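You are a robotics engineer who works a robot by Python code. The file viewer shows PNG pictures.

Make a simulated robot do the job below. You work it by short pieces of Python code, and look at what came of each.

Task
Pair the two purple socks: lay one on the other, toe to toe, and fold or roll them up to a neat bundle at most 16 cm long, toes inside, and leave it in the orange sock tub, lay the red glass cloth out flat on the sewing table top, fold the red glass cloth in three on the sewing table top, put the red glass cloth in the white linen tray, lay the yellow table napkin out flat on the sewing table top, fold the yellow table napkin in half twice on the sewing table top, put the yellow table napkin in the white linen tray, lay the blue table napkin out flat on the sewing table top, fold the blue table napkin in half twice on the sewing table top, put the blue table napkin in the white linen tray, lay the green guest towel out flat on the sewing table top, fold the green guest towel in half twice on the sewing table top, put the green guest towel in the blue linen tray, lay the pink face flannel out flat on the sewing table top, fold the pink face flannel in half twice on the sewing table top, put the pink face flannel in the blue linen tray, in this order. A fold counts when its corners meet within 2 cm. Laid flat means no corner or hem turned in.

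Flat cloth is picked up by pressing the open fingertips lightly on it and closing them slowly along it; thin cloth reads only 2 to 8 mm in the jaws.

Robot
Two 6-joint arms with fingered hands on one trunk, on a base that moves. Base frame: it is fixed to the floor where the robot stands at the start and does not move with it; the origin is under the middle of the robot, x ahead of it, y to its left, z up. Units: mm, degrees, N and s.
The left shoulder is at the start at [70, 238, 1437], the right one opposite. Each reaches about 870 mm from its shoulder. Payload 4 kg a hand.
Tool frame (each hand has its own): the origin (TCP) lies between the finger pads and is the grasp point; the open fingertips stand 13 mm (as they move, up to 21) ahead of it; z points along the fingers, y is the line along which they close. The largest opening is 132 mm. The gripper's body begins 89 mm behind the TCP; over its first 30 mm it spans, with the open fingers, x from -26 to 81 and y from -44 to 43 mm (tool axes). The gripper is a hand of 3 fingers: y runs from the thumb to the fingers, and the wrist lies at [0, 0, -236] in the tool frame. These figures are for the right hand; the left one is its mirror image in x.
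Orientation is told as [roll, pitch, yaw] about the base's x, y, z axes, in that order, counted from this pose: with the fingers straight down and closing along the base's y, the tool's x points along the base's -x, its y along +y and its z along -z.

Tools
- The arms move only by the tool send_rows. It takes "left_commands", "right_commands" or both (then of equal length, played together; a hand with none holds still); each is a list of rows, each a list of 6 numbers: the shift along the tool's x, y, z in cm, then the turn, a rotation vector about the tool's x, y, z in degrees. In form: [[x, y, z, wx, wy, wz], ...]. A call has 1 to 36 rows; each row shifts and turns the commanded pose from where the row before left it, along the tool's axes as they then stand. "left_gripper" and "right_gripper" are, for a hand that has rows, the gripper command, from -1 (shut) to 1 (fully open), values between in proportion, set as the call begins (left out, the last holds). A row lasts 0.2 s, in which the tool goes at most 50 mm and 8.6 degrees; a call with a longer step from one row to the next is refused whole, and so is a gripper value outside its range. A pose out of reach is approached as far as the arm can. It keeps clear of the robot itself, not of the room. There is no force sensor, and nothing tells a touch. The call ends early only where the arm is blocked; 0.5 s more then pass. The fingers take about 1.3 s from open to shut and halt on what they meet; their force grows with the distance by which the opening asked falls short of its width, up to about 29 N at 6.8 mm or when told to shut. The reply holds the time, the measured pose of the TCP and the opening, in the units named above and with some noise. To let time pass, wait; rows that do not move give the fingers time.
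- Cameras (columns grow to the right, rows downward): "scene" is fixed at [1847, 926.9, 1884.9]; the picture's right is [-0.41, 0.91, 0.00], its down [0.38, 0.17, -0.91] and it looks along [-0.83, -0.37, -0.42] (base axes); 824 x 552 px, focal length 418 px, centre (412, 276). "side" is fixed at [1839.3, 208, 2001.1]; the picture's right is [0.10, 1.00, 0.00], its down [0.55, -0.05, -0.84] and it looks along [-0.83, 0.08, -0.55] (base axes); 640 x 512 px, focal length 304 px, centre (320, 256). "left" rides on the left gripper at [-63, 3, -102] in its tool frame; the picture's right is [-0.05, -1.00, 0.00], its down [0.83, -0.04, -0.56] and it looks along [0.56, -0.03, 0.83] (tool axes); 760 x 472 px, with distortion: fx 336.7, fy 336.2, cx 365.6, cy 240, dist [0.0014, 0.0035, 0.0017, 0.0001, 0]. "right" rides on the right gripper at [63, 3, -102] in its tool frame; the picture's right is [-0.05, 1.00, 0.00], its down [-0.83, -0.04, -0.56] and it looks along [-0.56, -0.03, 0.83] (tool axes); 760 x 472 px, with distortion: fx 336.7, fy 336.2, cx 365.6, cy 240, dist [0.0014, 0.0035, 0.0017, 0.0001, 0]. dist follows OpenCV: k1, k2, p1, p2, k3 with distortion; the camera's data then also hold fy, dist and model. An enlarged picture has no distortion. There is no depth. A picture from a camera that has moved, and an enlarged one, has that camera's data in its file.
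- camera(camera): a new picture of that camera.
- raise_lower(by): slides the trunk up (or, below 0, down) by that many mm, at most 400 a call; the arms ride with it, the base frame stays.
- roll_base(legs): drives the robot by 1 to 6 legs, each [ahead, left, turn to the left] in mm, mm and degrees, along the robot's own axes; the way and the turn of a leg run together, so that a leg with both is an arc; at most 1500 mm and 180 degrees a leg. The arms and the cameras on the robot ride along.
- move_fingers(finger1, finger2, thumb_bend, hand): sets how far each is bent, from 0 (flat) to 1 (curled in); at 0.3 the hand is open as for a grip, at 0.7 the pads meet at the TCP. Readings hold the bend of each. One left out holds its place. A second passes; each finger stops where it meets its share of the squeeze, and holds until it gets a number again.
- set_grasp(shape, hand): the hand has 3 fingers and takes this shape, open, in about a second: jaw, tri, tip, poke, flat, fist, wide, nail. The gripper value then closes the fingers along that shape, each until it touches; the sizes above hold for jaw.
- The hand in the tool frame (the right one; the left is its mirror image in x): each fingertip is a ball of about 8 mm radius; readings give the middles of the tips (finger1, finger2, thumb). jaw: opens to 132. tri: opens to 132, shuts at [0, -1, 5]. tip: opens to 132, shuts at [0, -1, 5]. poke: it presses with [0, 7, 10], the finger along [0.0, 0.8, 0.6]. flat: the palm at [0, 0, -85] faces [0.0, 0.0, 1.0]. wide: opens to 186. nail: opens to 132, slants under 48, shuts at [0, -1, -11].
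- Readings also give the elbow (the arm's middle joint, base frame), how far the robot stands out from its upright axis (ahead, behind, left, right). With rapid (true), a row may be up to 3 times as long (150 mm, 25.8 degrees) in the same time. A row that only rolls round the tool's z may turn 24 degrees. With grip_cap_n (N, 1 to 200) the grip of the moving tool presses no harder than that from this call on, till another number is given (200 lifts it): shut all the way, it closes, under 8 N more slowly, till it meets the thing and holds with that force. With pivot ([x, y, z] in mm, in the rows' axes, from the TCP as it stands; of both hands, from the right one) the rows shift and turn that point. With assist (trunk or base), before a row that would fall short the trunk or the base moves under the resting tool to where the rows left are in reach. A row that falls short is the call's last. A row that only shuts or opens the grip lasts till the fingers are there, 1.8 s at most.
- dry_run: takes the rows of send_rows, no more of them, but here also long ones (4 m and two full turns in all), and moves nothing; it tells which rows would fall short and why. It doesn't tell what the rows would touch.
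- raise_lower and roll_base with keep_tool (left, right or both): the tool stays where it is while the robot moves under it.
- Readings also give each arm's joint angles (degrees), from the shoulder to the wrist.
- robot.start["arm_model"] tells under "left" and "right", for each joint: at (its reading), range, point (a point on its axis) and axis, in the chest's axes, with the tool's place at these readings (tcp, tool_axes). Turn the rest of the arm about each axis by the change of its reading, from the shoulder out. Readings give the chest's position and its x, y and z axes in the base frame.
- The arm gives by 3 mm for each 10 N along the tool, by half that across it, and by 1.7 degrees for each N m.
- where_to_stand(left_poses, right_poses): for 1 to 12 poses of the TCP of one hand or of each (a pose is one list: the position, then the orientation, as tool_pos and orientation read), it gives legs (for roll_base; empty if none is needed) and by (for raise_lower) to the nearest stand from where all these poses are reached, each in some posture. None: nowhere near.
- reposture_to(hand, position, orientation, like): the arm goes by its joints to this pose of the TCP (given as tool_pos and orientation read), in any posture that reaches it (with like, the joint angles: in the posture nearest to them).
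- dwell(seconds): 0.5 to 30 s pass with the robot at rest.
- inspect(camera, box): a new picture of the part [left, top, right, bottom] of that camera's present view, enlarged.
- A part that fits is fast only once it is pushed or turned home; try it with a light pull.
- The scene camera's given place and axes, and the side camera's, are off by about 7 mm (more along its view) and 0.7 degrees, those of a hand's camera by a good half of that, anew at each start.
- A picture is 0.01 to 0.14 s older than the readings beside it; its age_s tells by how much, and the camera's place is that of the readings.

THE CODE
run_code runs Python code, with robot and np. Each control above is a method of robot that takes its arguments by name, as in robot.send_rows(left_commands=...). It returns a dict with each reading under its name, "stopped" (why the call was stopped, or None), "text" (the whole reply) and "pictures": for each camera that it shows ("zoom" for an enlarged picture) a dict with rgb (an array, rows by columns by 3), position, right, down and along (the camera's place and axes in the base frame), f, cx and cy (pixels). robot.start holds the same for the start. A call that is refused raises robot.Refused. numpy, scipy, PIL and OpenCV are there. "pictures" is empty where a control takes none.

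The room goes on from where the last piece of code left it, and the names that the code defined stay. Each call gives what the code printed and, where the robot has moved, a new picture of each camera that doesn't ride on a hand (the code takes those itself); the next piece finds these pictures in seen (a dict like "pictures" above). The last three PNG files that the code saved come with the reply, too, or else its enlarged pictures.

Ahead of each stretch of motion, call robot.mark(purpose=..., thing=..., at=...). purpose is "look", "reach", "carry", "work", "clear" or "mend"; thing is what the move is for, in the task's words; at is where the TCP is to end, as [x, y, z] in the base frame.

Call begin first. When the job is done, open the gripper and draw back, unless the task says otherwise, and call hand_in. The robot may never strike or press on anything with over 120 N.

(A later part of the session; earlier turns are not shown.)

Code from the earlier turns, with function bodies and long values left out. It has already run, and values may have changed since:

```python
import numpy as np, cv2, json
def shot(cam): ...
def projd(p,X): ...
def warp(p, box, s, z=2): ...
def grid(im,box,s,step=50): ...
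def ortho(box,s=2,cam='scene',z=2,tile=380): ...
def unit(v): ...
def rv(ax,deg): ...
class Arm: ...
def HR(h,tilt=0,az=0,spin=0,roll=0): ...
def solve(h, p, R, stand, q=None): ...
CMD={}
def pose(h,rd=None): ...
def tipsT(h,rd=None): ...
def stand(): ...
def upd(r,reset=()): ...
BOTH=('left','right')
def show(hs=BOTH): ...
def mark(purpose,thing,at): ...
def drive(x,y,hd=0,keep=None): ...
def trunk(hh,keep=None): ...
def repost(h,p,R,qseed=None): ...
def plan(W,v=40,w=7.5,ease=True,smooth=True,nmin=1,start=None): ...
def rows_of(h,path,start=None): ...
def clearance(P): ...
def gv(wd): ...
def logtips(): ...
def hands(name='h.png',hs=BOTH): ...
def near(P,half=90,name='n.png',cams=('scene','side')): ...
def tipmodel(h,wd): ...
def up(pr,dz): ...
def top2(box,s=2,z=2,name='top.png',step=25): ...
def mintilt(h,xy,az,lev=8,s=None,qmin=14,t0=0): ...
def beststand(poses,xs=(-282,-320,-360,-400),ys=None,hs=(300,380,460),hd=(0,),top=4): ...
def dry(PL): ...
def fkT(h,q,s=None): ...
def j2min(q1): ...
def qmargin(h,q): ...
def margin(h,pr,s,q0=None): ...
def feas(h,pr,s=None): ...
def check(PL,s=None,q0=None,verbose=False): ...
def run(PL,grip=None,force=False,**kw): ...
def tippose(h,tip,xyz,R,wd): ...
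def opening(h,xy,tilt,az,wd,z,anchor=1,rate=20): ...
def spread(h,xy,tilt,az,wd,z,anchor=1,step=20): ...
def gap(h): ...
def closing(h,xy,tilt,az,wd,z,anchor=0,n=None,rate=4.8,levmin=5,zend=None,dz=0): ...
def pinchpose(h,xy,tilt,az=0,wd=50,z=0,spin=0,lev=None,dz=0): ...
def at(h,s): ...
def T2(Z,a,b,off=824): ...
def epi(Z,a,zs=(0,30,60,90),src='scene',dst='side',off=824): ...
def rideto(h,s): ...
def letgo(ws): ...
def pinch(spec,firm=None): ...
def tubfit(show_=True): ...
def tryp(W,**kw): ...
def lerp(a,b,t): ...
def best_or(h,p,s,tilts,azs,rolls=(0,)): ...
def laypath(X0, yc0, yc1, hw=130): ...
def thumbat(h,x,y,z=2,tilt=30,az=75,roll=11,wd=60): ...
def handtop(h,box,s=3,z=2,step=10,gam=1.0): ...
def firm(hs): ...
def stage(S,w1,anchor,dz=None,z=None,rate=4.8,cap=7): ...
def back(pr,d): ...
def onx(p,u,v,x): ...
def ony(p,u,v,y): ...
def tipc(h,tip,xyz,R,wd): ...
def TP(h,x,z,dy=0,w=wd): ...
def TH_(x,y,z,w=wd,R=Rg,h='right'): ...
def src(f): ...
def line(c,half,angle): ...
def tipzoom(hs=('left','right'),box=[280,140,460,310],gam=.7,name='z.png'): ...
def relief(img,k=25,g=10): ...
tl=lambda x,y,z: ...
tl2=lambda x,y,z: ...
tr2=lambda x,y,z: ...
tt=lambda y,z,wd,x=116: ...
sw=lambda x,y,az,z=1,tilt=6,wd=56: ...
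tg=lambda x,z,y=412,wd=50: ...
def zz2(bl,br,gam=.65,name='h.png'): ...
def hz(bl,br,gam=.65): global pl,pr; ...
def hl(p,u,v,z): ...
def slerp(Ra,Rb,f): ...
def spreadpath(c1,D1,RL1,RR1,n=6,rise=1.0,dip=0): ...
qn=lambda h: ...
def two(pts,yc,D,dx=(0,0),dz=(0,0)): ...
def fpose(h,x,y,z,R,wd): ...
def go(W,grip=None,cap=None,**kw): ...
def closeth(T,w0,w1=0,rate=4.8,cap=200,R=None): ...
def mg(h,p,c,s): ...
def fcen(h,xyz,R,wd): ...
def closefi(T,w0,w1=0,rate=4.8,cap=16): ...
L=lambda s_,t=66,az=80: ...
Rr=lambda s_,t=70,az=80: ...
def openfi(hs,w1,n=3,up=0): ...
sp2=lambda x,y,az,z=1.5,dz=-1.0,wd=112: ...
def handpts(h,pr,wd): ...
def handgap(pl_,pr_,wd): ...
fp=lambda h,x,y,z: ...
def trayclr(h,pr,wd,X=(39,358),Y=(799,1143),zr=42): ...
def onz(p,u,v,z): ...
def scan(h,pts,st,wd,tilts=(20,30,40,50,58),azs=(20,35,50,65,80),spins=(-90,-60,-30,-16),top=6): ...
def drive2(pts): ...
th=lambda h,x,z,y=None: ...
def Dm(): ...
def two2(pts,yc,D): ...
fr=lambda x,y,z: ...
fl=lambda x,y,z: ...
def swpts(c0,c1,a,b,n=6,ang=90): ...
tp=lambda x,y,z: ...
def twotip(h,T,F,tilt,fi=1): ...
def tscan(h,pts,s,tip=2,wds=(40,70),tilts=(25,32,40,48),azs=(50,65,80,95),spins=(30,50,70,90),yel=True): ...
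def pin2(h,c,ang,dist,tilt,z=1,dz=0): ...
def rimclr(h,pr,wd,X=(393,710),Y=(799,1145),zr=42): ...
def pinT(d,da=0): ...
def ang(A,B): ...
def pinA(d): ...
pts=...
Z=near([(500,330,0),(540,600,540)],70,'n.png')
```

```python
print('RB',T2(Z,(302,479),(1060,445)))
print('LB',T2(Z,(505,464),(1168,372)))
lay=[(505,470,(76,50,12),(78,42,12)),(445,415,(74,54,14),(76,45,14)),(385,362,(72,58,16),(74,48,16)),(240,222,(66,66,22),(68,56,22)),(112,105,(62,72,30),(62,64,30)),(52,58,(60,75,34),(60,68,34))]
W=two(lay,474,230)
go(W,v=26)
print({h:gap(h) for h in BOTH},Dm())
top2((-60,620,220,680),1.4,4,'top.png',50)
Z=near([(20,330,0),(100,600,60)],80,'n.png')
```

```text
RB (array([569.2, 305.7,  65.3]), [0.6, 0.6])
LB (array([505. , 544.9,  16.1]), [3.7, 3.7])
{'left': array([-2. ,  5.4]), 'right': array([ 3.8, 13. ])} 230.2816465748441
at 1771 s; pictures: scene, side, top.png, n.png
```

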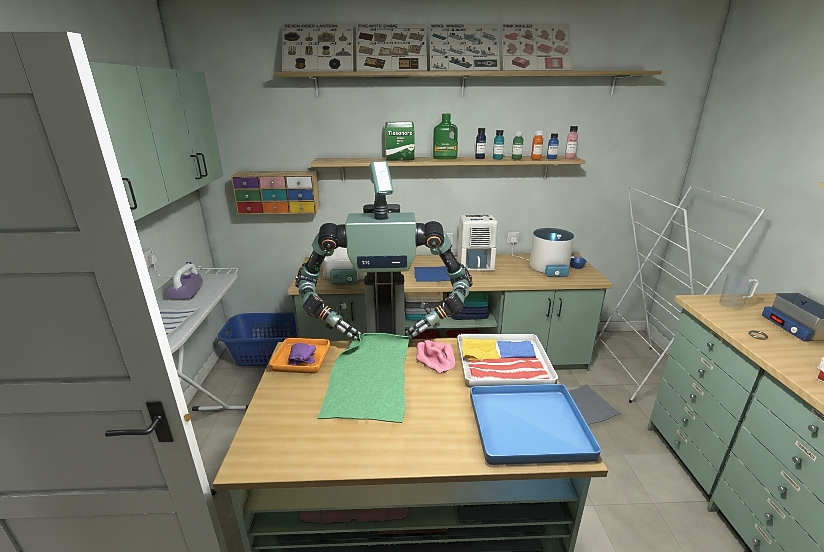

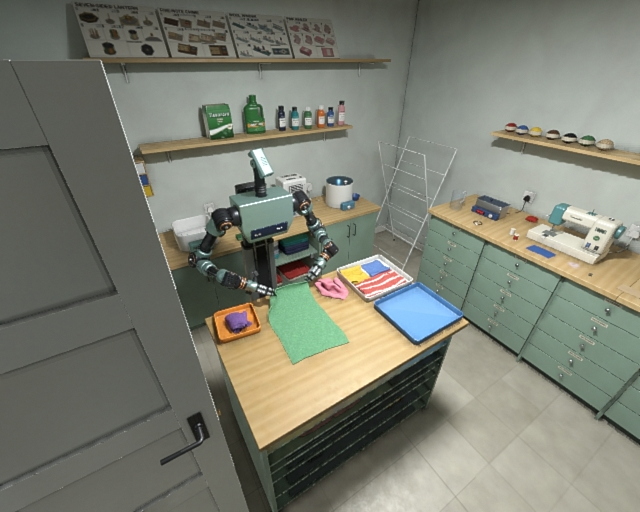

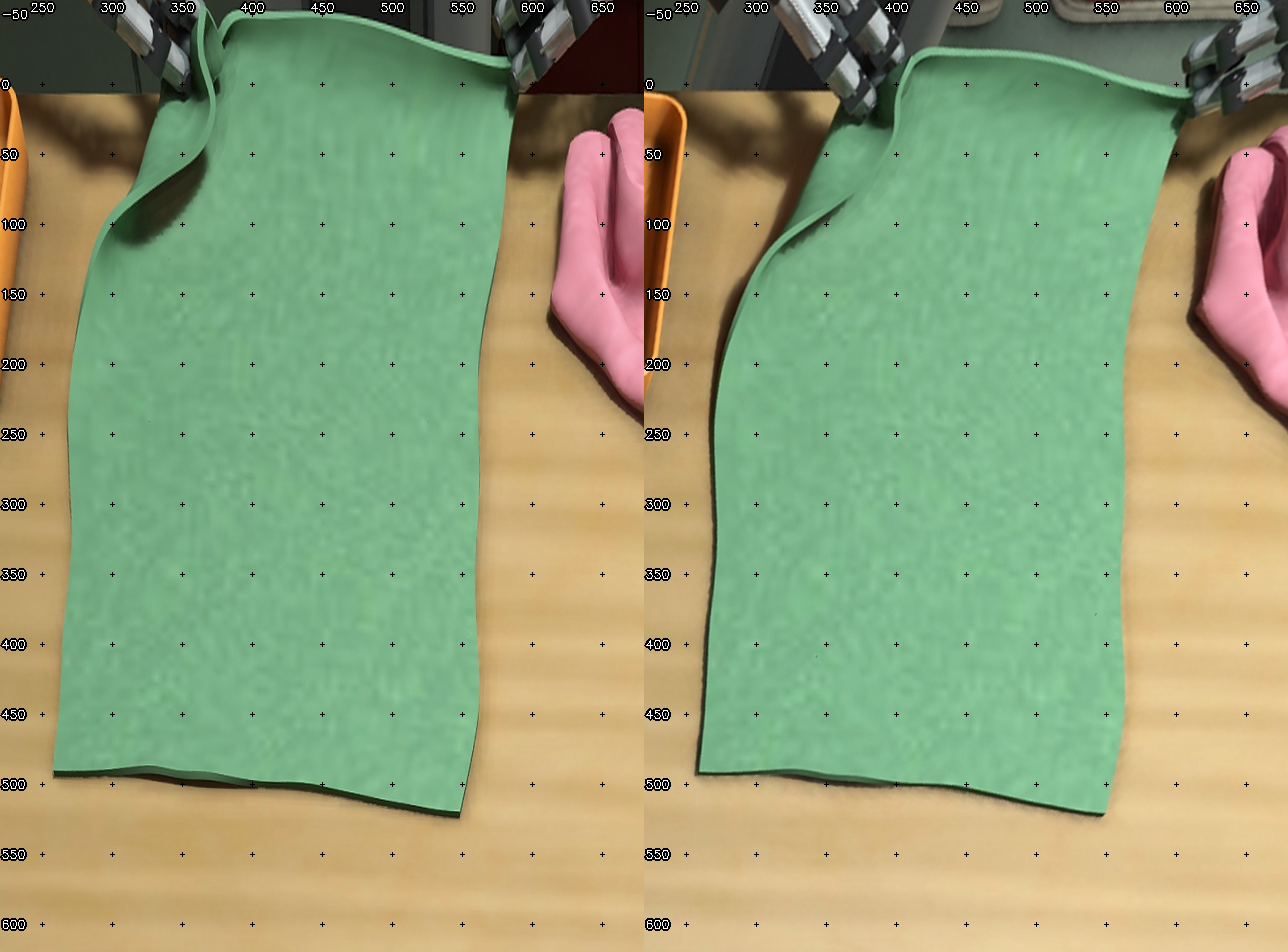

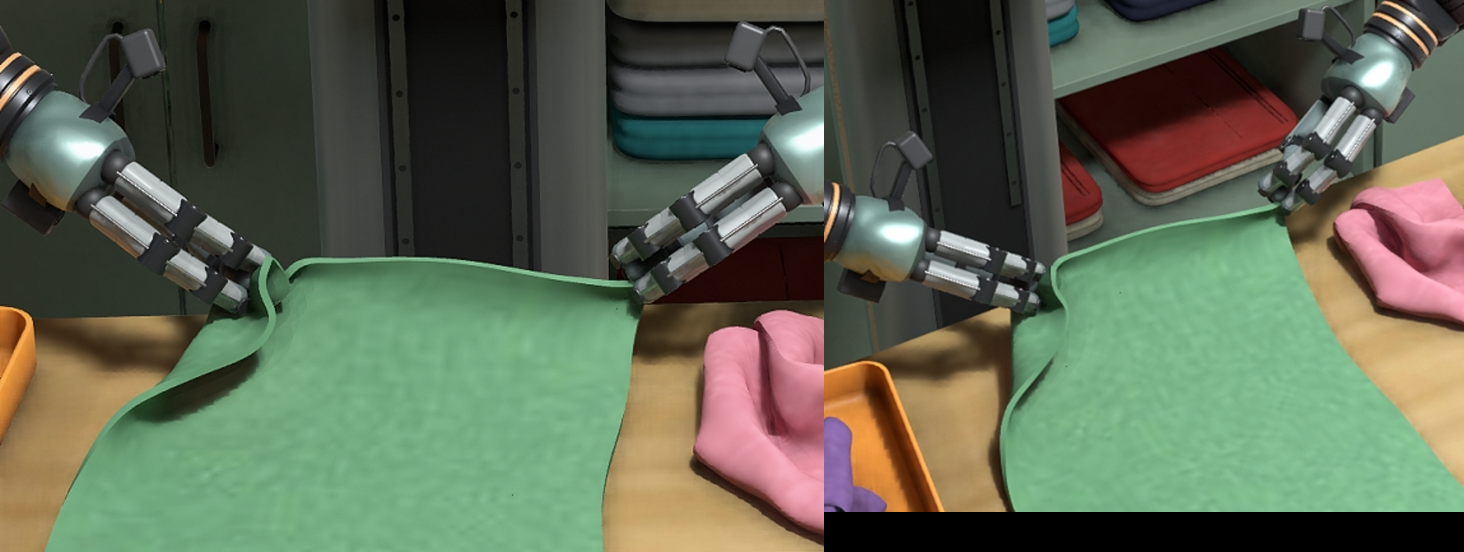

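```python
W={'left':[(np.array([36,575,40.]),HR('left',60,76,30)),(np.array([24,566,25.]),HR('left',58,78,24))],
   'right':[(np.array([44,342,50.]),HR('right',62,66,34)),(np.array([36,326,42.]),HR('right',64,64,34))]}
go(W,v=16)
mark('clear','green guest towel',[0,270,110])
pl0,Rl0=CMD['left'];pr0,Rr0=CMD['right']
run({'left':[(pl0+[0,0,1.5*i],Rl0) for i in (1,2,3)],'right':[(pr0,Rr0)]*3},grip={'left':26,'right':34})
pl0=CMD['left'][0]
W={'left':[(pl0+[-6,18,22],Rl0),(np.array([-5,600,105.]),HR('left',58,80,10))],'right':[(pr0+[-14,-26,20],Rr0),(np.array([-10,275,115.]),HR('right',60,74,15))]}
go(W,v=[16,30])
top2((-60,620,220,680),1.4,4,'top.png',50)
Z=near([(20,300,0),(100,600,60)],80,'n.png')
```

```text
right rows 6 ikerr 44.5 clear 105 maxdq 47 min|q5| 14 margins [11. 51. 13.  0. 75. 97.] q [-49.  96. 130. 161. -19. -41.]
right hand would fall short: row 4, 5, 6 (row 4: the arm can't take that pose from this posture; short by 19.0 mm and 6.0 degrees; the last pose is in reach with the trunk moved by 100.0 mm; with assist the robot looks for a place from which the rows are in re
Traceback (most recent call last):
  File "code675", line 9, in <module>
    go(W,v=[16,30])
    ~~^^^^^^^^^^^^^
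  File "code504", line 2, in go
    g,PL=tryp(W,**kw);assert g,'not reachable'
                             ^
AssertionError: not reachable
at 1774 s; pictures: scene, side
```

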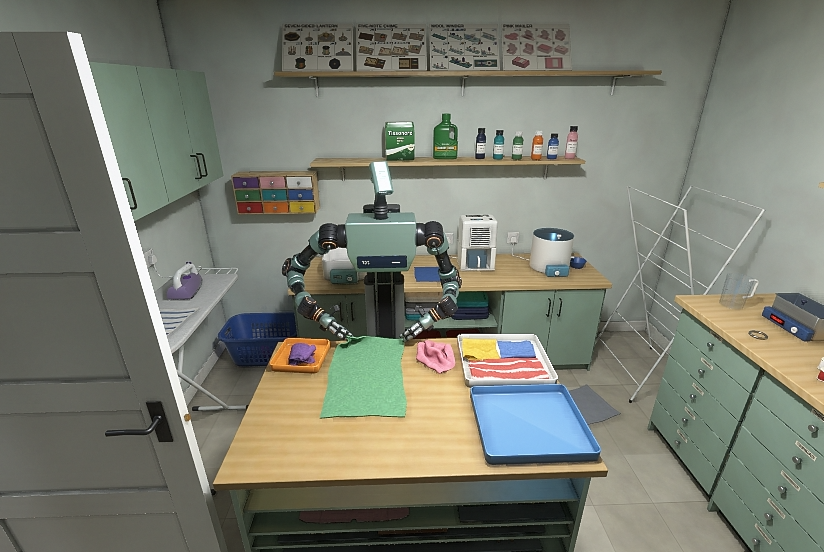

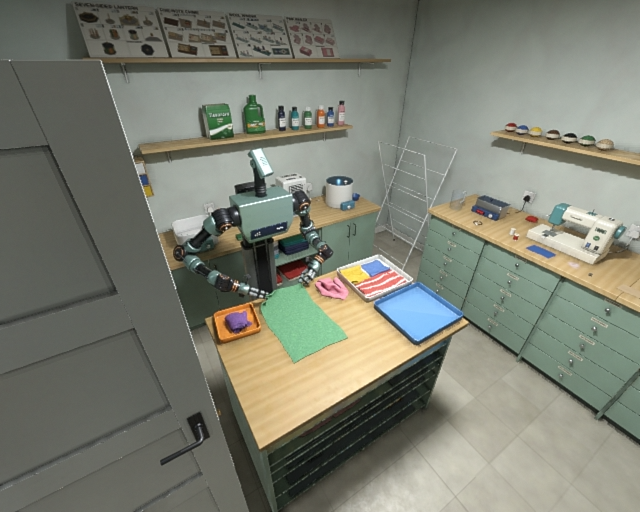

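```python
Z=near([(20,300,0),(60,380,60)],60,'n.png'); hands('h.png',BOTH)
print({h:gap(h) for h in BOTH})
s=stand()
for p in ((20,290,70),(30,270,100),(60,270,110),(10,270,70)):
    print(p,[mg('right',p,c,s) for c in ((64,64,34),(60,74,15),(60,85,15),(55,85,0))])
top2((-60,620,220,680),1.4,4,'top.png',50)
```

```text
{'left': array([42.3, 43.2]), 'right': array([49.5, 50.5])}
(20, 290, 70) [2, 9, 13, 11]
(30, 270, 100) [-47, -9, 13, 11]
(60, 270, 110) [-45, 8, 15, 13]
(10, 270, 70) [-118, -12, 13, 11]
at 1774 s; pictures: n.png, h.png, top.png
```

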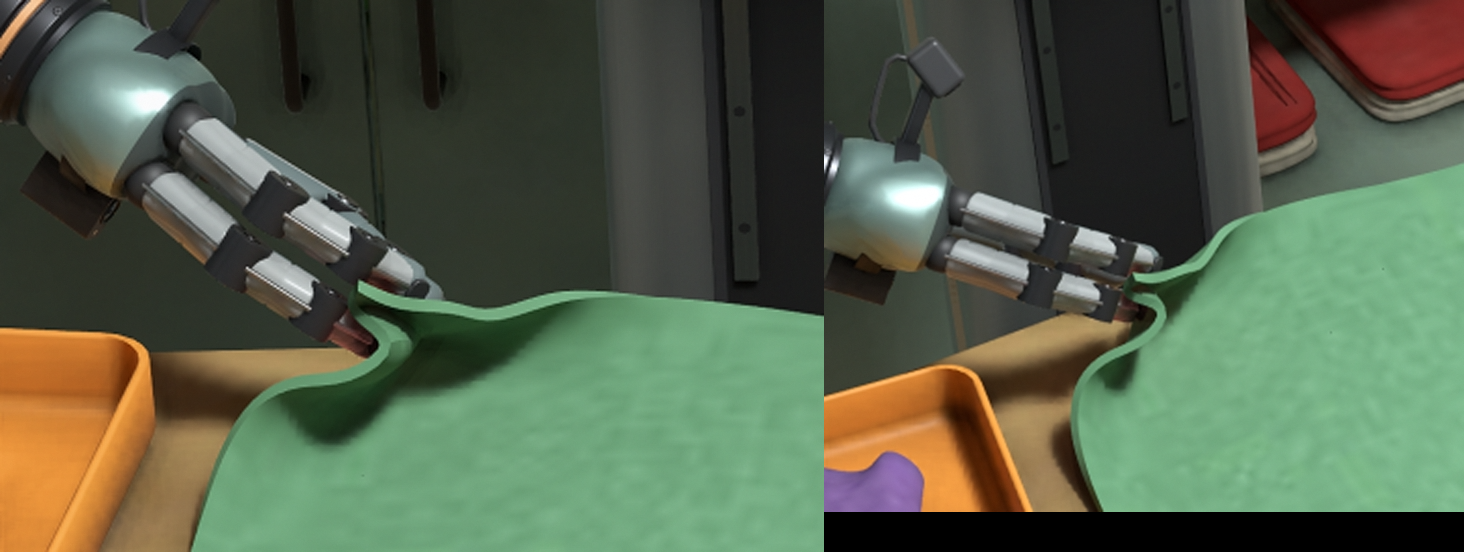

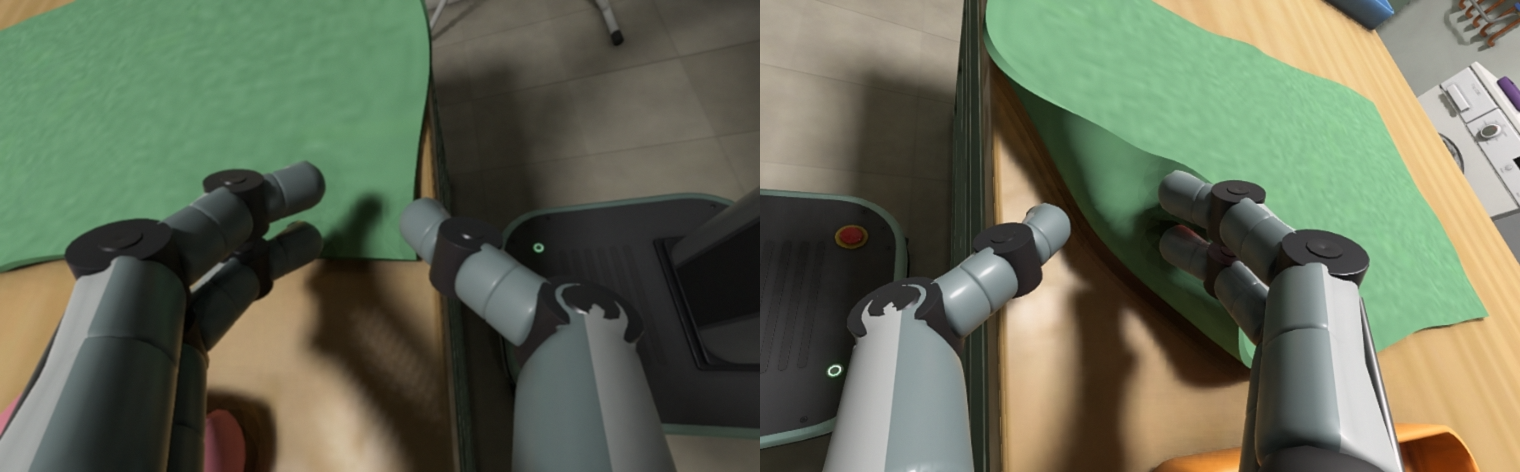

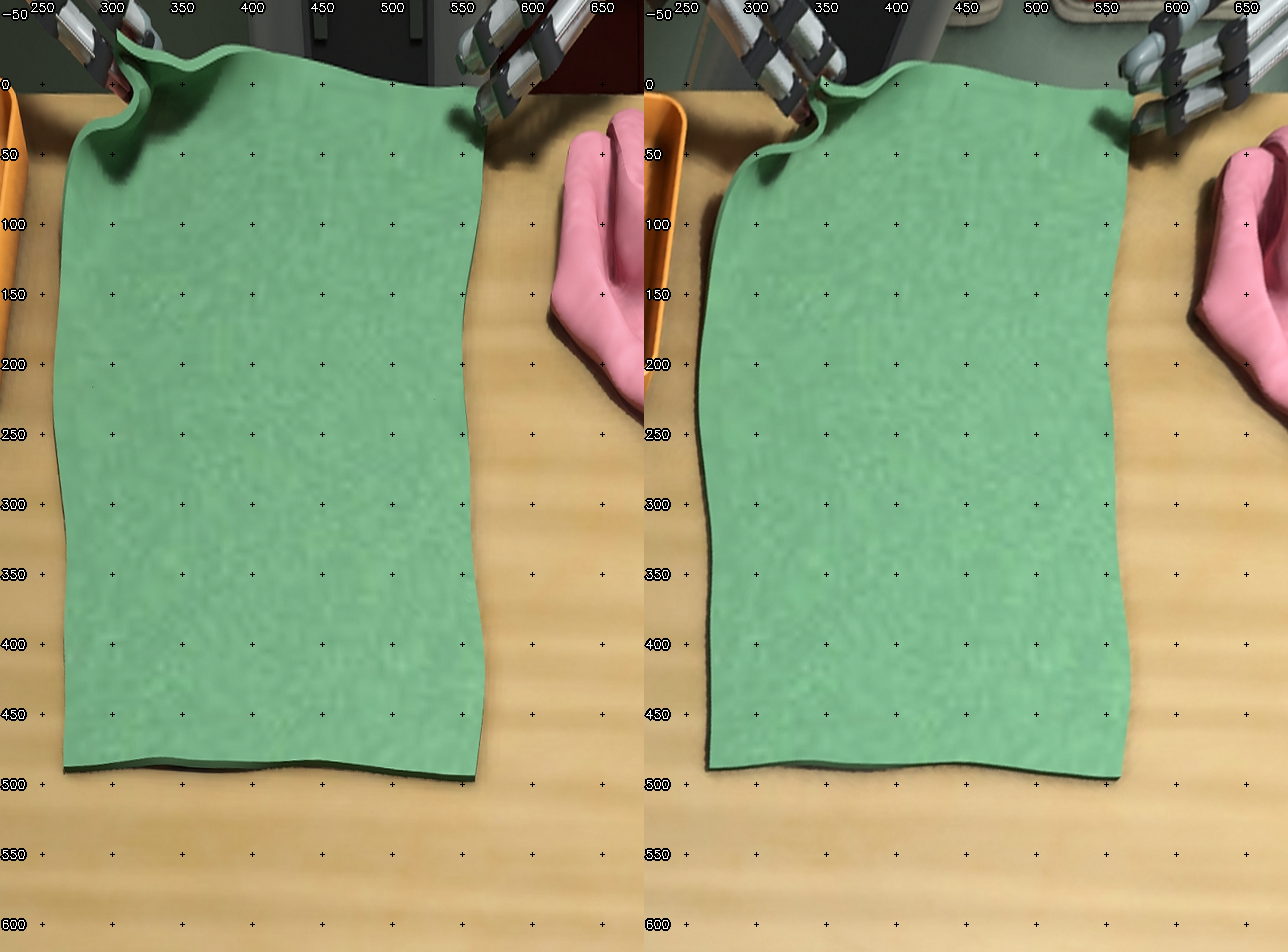

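```python
pl0,Rl0=CMD['left'];pr0,Rr0=CMD['right']
W={'left':[(pl0+[-4,10,14],Rl0),(np.array([20,590,70.]),HR('left',58,82,10))],'right':[(pr0+[-12,-18,4],HR('right',63,72,30)),(np.array([2,280,58.]),HR('right',60,84,22))]}
go(W,v=[14,20])
drive(-385,440,0)
for h in BOTH: CMD[h]=pose(h)
upd(robot.dwell(seconds=1),BOTH)
print(np.round(stand(),1),{h:np.round(CMD[h][0]) for h in BOTH})
top2((-60,620,220,680),1.4,4,'top.png',50)
Z=near([(20,300,0),(460,560,20)],60,'n.png')
```

```text
[-385.   439.1   -0.2  416.9] {'left': array([-67., 556.,  70.]), 'right': array([-87., 243.,  58.])}
at 1778 s; pictures: scene, side, top.png, n.png
```

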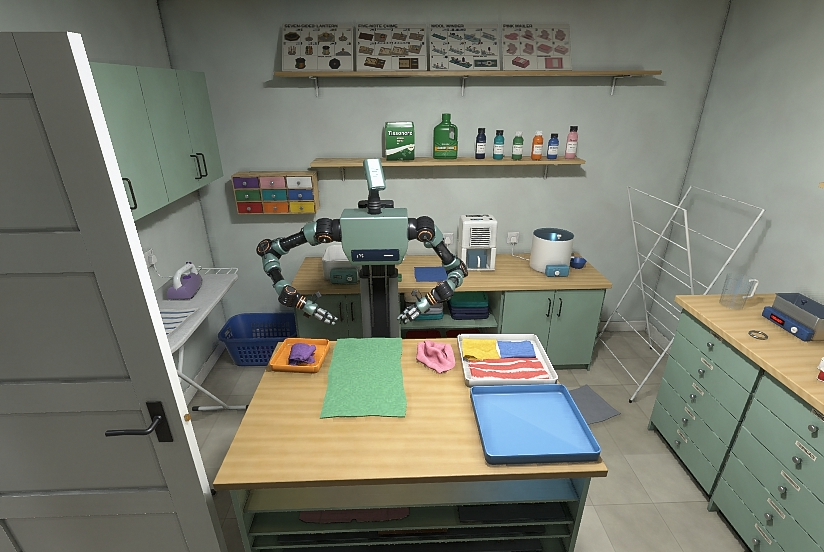

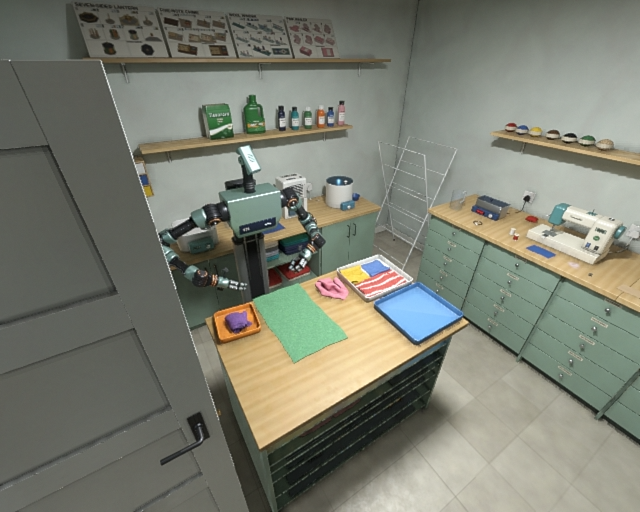

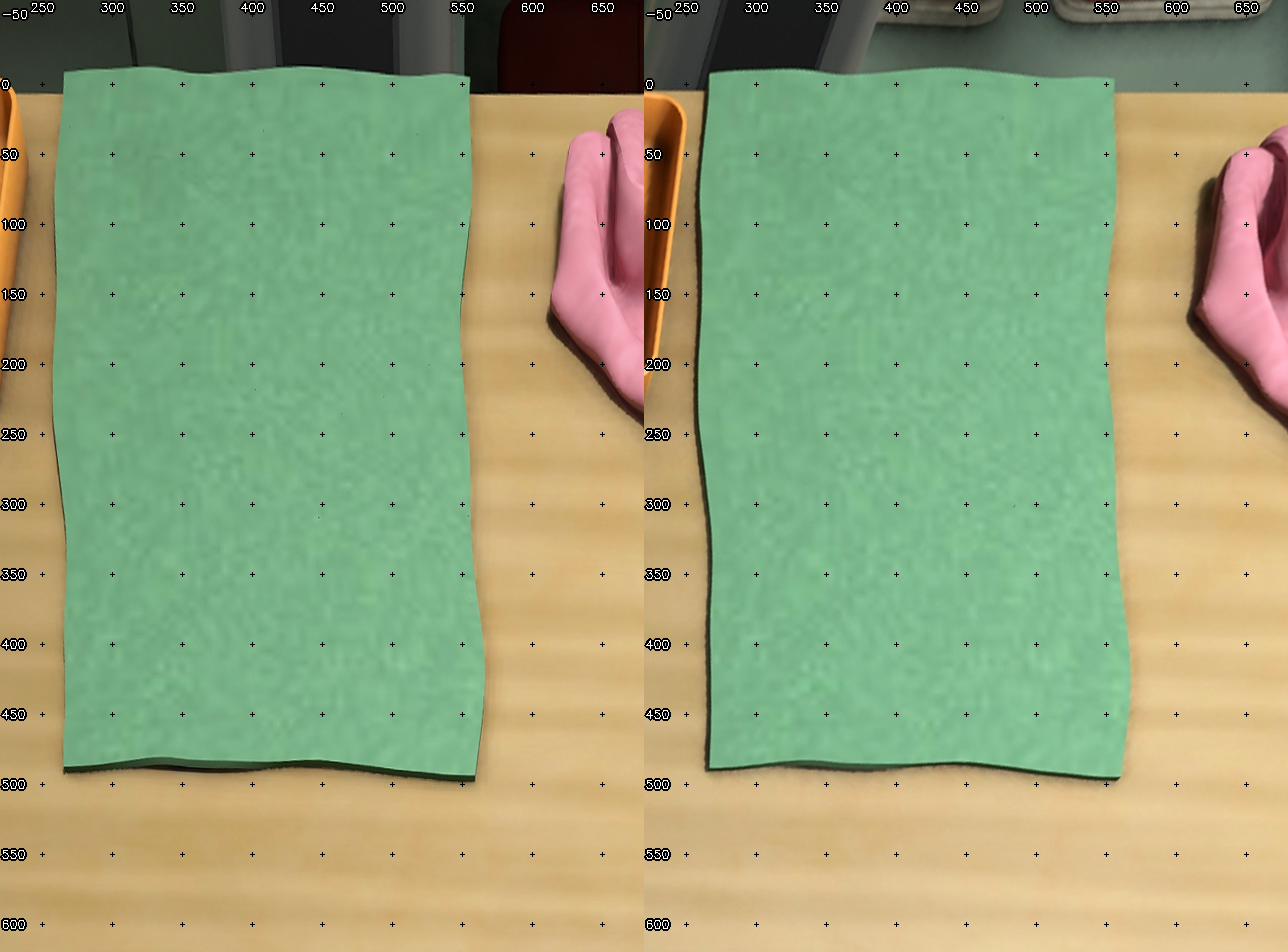

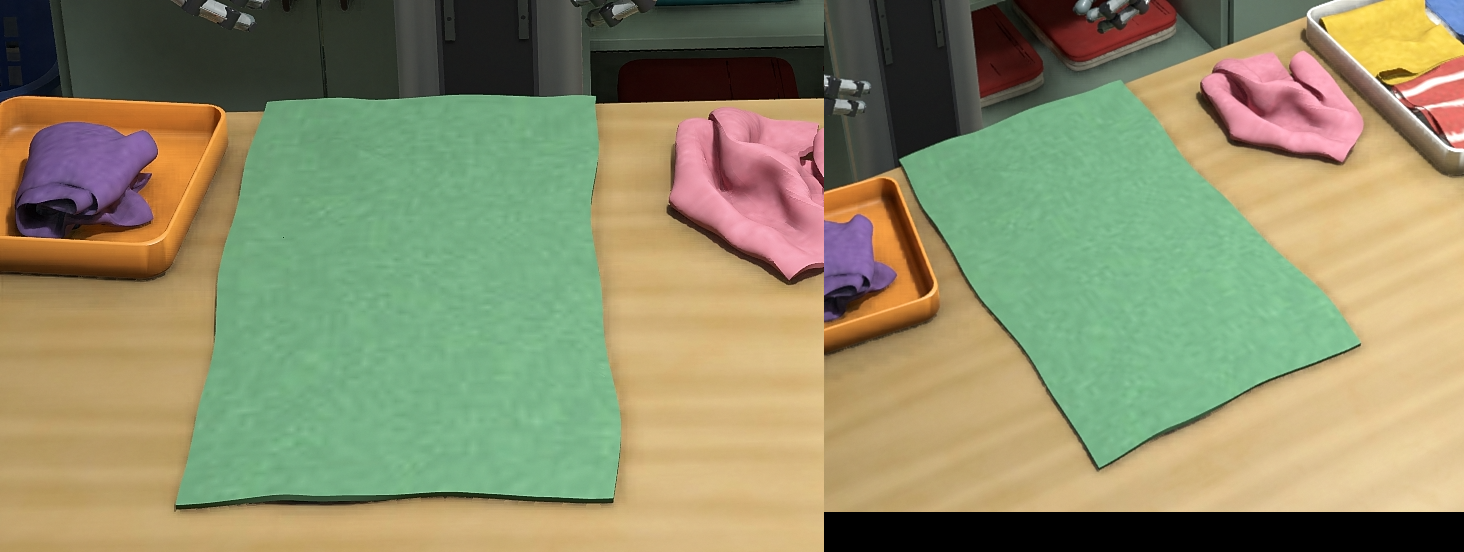

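```python
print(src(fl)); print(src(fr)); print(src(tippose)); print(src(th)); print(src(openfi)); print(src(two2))
s=stand()
for c in ((58,82,-16),(58,65,-16),(58,55,-16),(56,48,-16)):
    RL=HR('left',*c);RR=HR('right',*c)
    print(c,[(x,round(margin('left',fl(x,505,2),s,qn('left'))),round(margin('right',fr(x,320,2),s,qn('right')))) for x in (350,380,400,420)])
```

```text
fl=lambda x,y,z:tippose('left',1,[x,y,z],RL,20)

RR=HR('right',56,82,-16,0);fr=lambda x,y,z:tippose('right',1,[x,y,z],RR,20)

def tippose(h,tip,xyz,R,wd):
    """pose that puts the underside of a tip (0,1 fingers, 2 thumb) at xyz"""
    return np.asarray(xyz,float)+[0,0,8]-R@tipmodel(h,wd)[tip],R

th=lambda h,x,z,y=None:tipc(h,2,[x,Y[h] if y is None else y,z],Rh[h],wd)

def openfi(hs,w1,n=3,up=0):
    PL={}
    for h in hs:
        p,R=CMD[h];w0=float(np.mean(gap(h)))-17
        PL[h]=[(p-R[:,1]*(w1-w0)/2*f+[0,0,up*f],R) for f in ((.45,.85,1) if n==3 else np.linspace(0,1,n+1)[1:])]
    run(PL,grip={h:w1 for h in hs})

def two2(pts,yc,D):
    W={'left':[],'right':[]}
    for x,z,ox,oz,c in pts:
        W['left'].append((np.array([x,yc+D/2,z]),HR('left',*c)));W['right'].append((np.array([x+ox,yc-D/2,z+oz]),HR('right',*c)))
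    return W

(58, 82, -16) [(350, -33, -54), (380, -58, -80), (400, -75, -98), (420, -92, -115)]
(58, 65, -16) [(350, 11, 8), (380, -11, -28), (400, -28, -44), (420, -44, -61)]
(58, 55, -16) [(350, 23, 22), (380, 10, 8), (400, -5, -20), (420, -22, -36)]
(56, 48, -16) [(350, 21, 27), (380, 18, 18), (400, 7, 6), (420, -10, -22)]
at 1778 s; pictures: none, as the robot has not moved
```

```python
mark('work','green guest towel',[365,325,20])
RL=HR('left',56,50,-16);RR=HR('right',56,50,-16)
W={'left':[(np.array([120,540,100.]),HR('left',58,72,0)),fl(330,503,50),fl(362,500,22)],'right':[(np.array([100,300,115.]),HR('right',58,72,0)),fr(330,322,50),fr(362,325,22)]}
go(W,grip={'left':20,'right':20},v=[42,42,22])
go({'left':[fl(364,500,2.5)],'right':[fr(364,325,2.5)]},v=10)
print({h:np.round(tipsT(h)[1],1) for h in BOTH})
go({'left':[fl(380,504,2.5)],'right':[fr(385,329,2.5)]},v=7)
RL=HR('left',58,64,-16);RR=HR('right',58,64,-16)
RL0=HR('left',56,50,-16);RR0=HR('right',56,50,-16)
W={'left':[tippose('left',1,[379,504,25],RL0,20),fl(300,515,70)],'right':[tippose('right',1,[384,329,25],RR0,20),fr(300,320,70)]}
go(W,v=[14,35])
upd(robot.dwell(seconds=1.5),BOTH)
top2((-60,620,220,680),1.4,6,'top.png',50)
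```

```text
{'left': array([365.5, 499.3,  12.3]), 'right': array([363. , 325.2,  12.5])}
at 1788 s; pictures: scene, side, top.png
```

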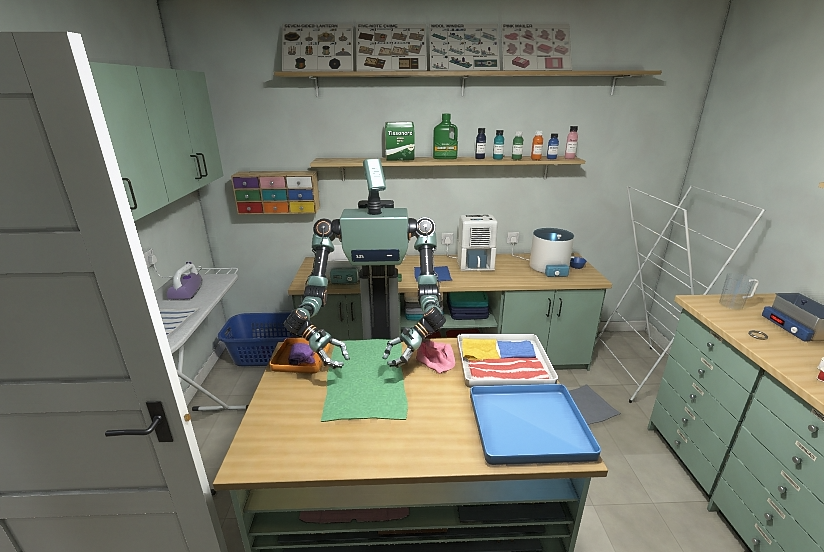

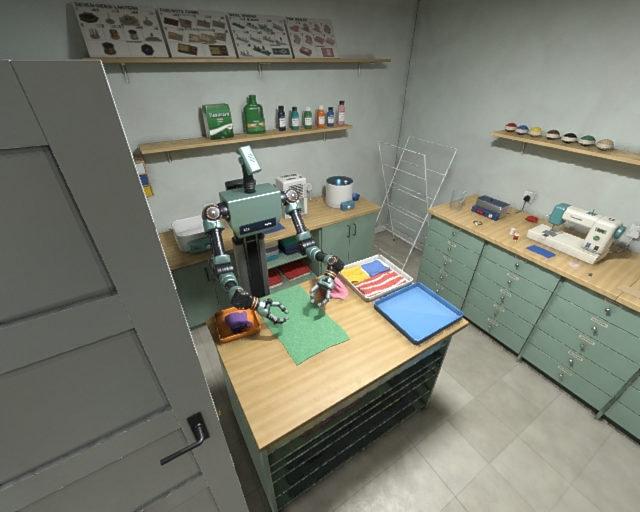

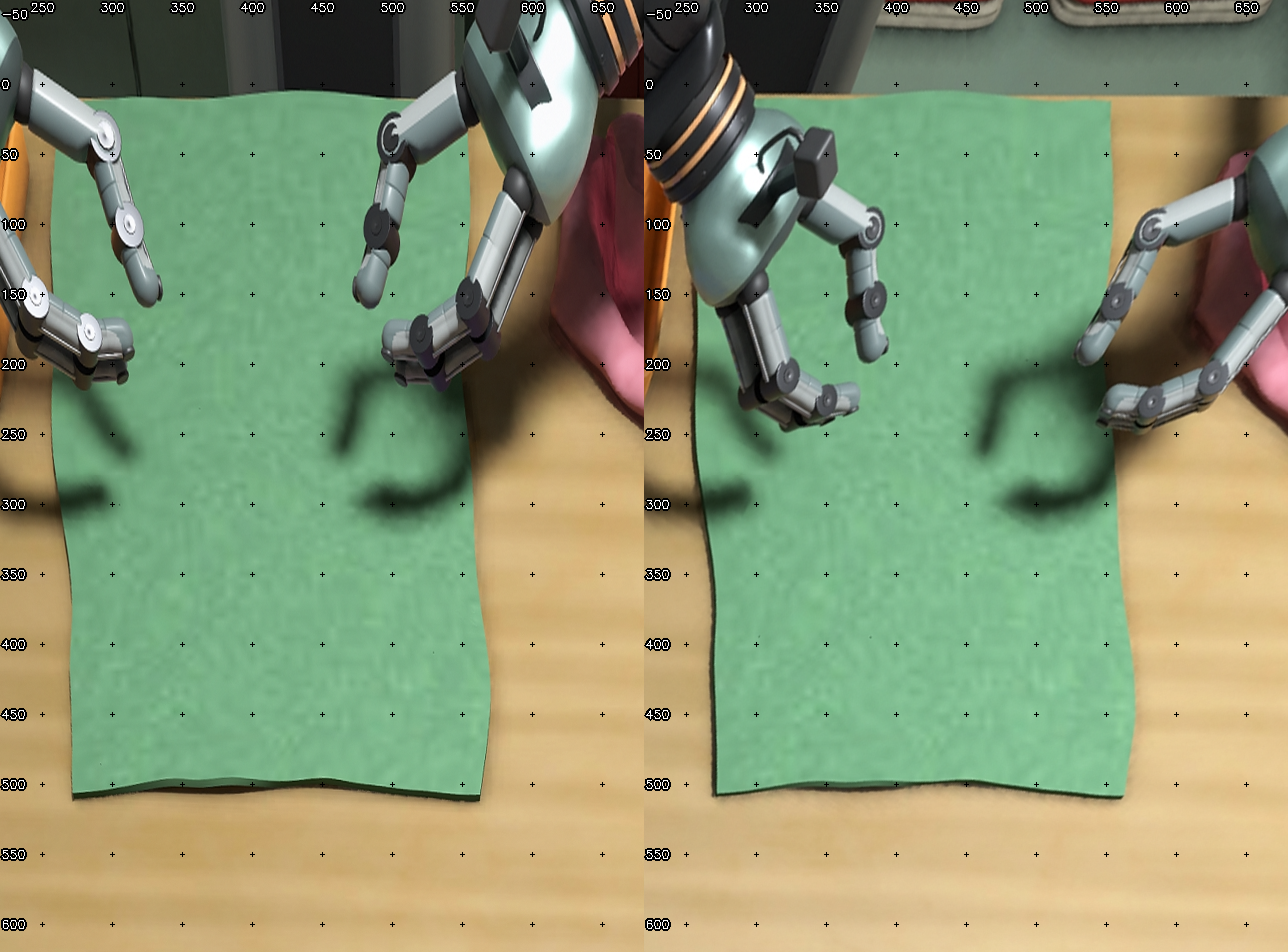

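```python
TUB=dict(X=(30,245),Y=(15,247),zr=52)
RL=HR('left',56,82,-16);RR=HR('right',54,80,-16)
print([rimclr('right',fr(x,y,2.5),20,**TUB) for x,y in ((62,305),(62,315),(16,322))])
s=stand();print([round(margin(h,f(x,y,2.5),s,qn(h))) for h,f,x,y in (('left',fl,62,505),('left',fl,16,515),('right',fr,62,312),('right',fr,16,322))])
mark('work','green guest towel',[0,322,20])
go({'left':[fl(150,508,60),fl(66,505,22)],'right':[fr(150,315,66),fr(66,313,24)]},v=[40,26])
go({'left':[fl(63,505,2.5)],'right':[fr(63,313,2.5)]},v=10)
go({'left':[fl(16,515,2.5)],'right':[fr(16,323,2.5)]},v=11)
top2((-80,540,220,680),1.4,6,'top.png',50)
pl,pr=None,None
hands('h.png',BOTH)
```

```text
[(-10.0, 1.5), (-9.0, 1.5), (-0.3, 1.5)]
[22, 17, 22, 17]
at 1794 s; pictures: scene, side, top.png, h.png
```

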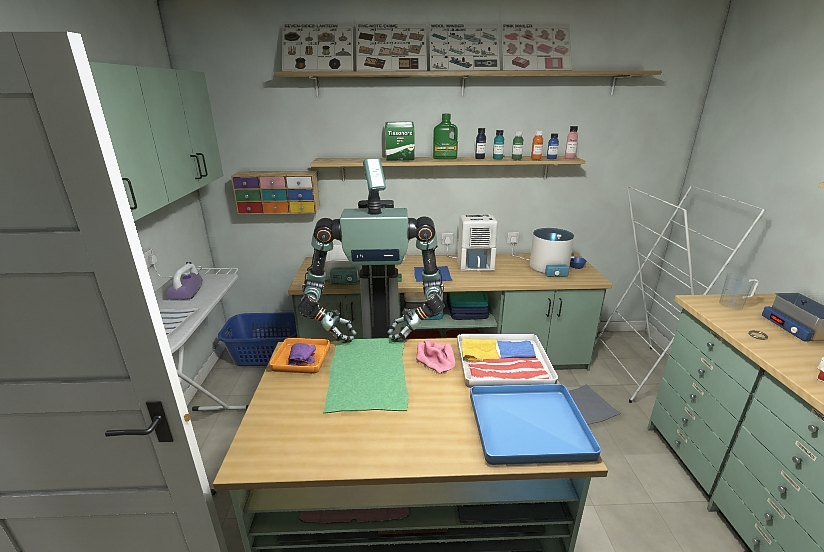

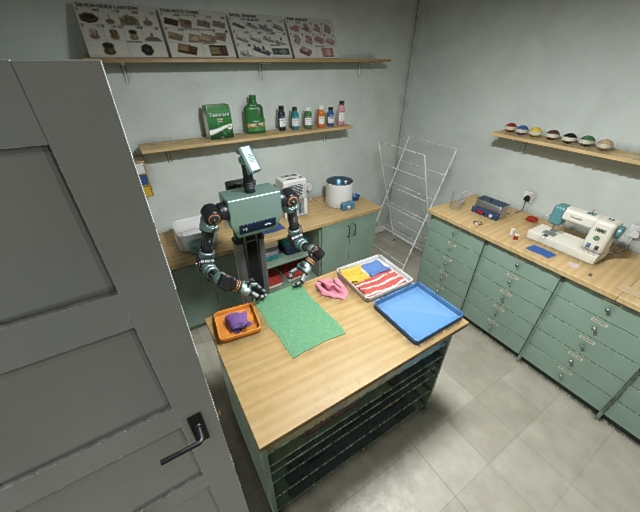

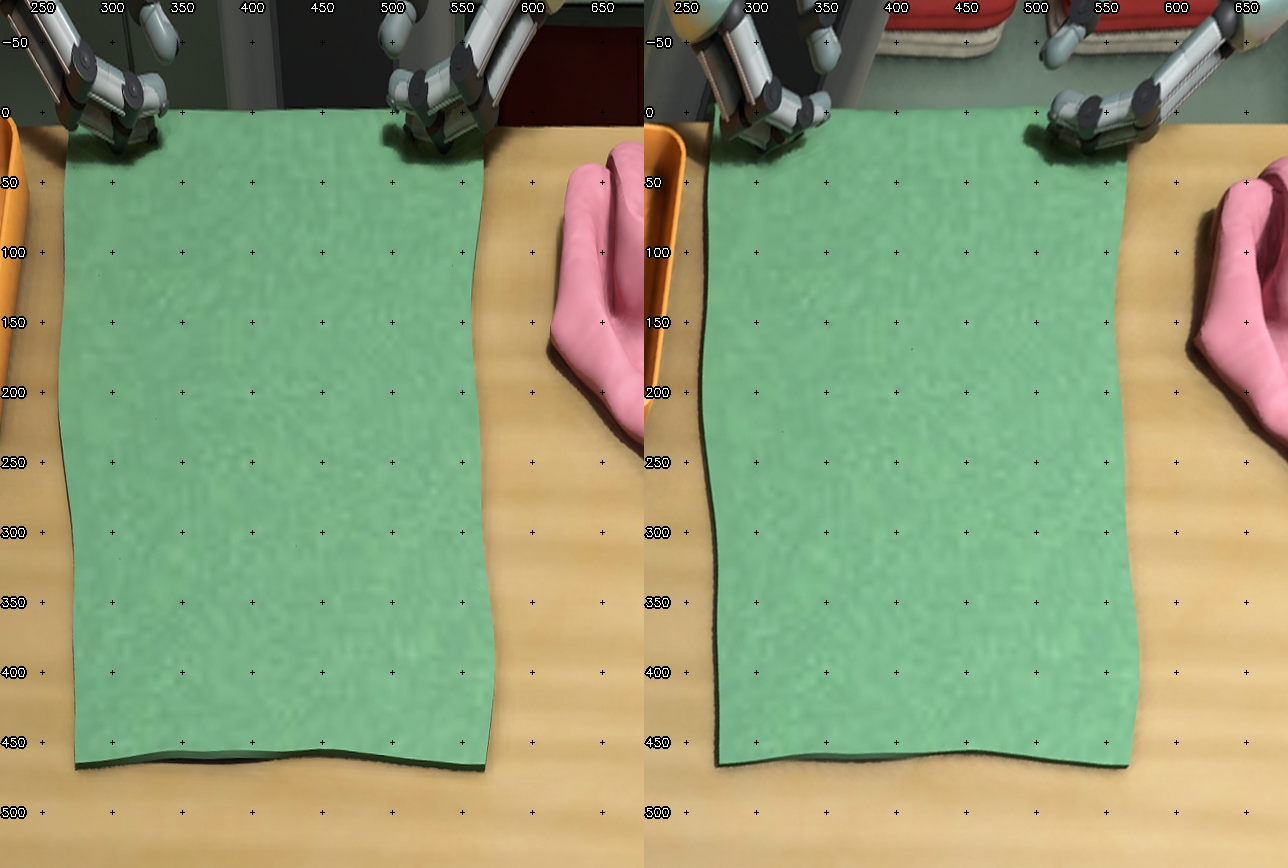

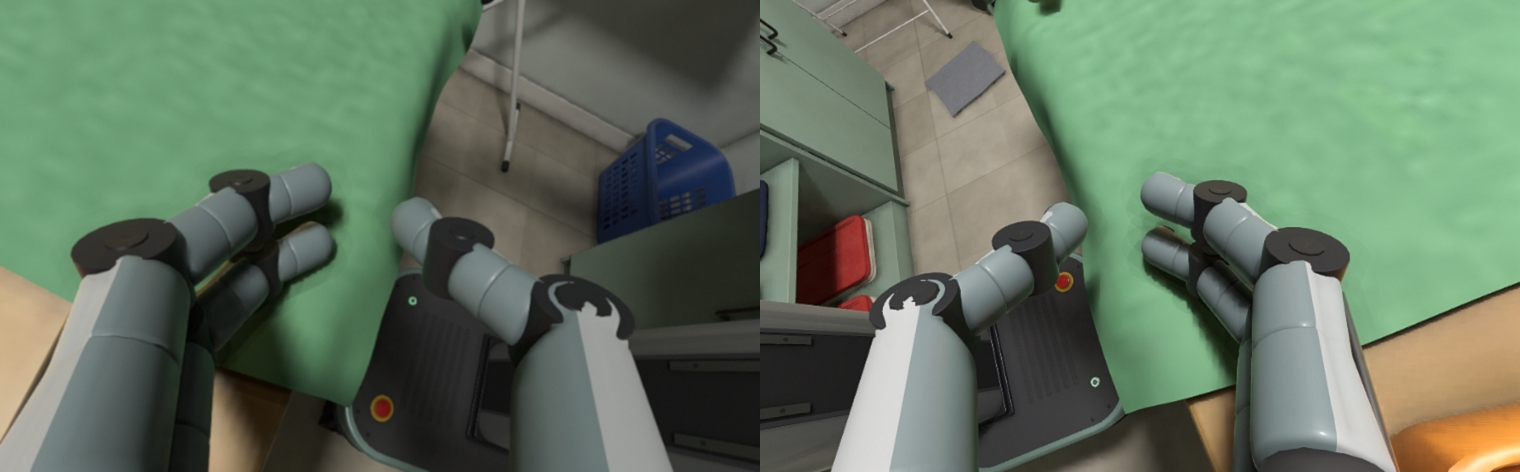

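```python
print(T2(Z,(222,108),(893,181)),T2(Z,(160,243),(935,290)))
Y={'left':548,'right':287};wd=72
Rh={h:HR(h,60,76,62,8) for h in BOTH}
TP=[(-72,10),(-66,-10),(-58,-30),(-42,-48),(-22,-50),(-9,-44),(-8.5,-28),(-11,-14),(-13,-6)]
TUB=dict(X=(38,245),Y=(15,243),zr=48)
s=stand()
for x,z in TP: print((x,z),rimclr('right',th('right',x,z),wd,**TUB),[round(margin(h,th(h,x,z),s,qn(h))) for h in BOTH])
pl,pr=hz([250,250,520,472],[240,250,510,472])
```

```text
(array([ 59.7, 237.7,  39.9]), [2.3, 2.3]) (array([231.1, 214.9,  31.5]), [0.8, 0.8])
(-72, 10) (83.5, 1.0) [9, 10]
(-66, -10) (70.0, -19.0) [11, 13]
(-58, -30) (55.4, -39.0) [14, 15]
(-42, -48) (36.1, -57.0) [17, 18]
(-22, -50) (19.1, -59.0) [19, 20]
(-9, -44) (10.8, -53.0) [20, 20]
(-8.5, -28) (23.1, -37.0) [18, 19]
(-11, -14) (36.7, -23.0) [16, 18]
(-13, -6) (44.8, -15.0) [15, 17]
Traceback (most recent call last):
  File "code681", line 8, in <module>
    pl,pr=hz([250,250,520,472],[240,250,510,472])
    ^^^^^
TypeError: cannot unpack non-iterable NoneType object
at 1794 s; pictures: h.png
```

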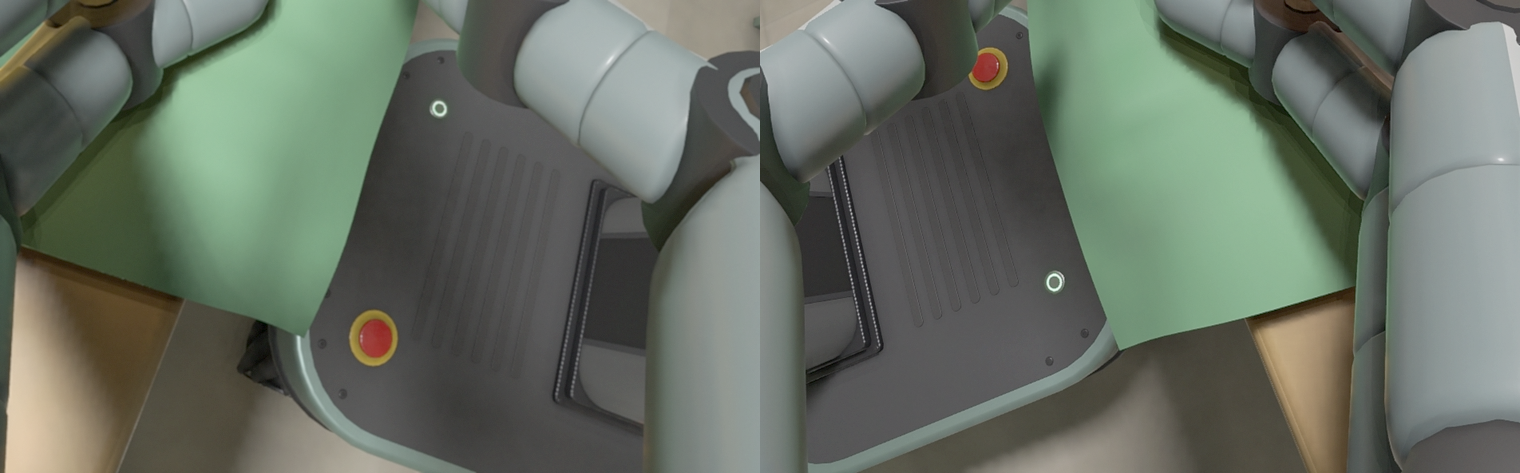

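```python
print([np.round(onz(pl,307,335,z)) for z in (5,-5,-15)],np.round(onz(pl,183,297,3)))
print([np.round(onz(pr,360,349,z)) for z in (5,-5,-15)],np.round(onz(pr,490,318,3)))
mark('reach','green guest towel',[-14,287,0])
W={'left':[fl(14,517,20),(np.array([-30,535,52.]),HR('left',59,78,25,4))]+[th('left',x,z) for x,z in TP],
   'right':[fr(14,321,20),(np.array([-30,300,52.]),HR('right',58,78,25,4))]+[th('right',x,z) for x,z in TP]}
PL=plan(W,v=[14,25,25,22,22,22,20,16,12,10,8]);ok,_=check(PL);assert ok
run({h:PL[h][:2] for h in PL})
run({h:PL[h][2:] for h in PL},grip={'left':wd,'right':wd})
for h in BOTH: print(h,np.round(tipsT(h),1))
hands('h.png',BOTH);Z=near([(0,290,0),(0,550,20)],70,'n.png')
```

```text
[array([-20., 561.,   5.]), array([-23., 561.,  -5.]), array([-25., 561., -15.])] [  0. 562.   3.]
[array([-22., 272.,   5.]), array([-25., 272.,  -5.]), array([-28., 271., -15.])] [  1. 269.   3.]
left [[ 16.8 512.9  69.6]
 [ 37.2 523.3  63. ]
 [-14.  549.8  -5.1]]
right [[ 17.5 325.9  67.9]
 [ 37.6 313.6  61.4]
 [-13.3 288.6  -7.2]]
at 1799 s; pictures: scene, side, h.png, n.png
```

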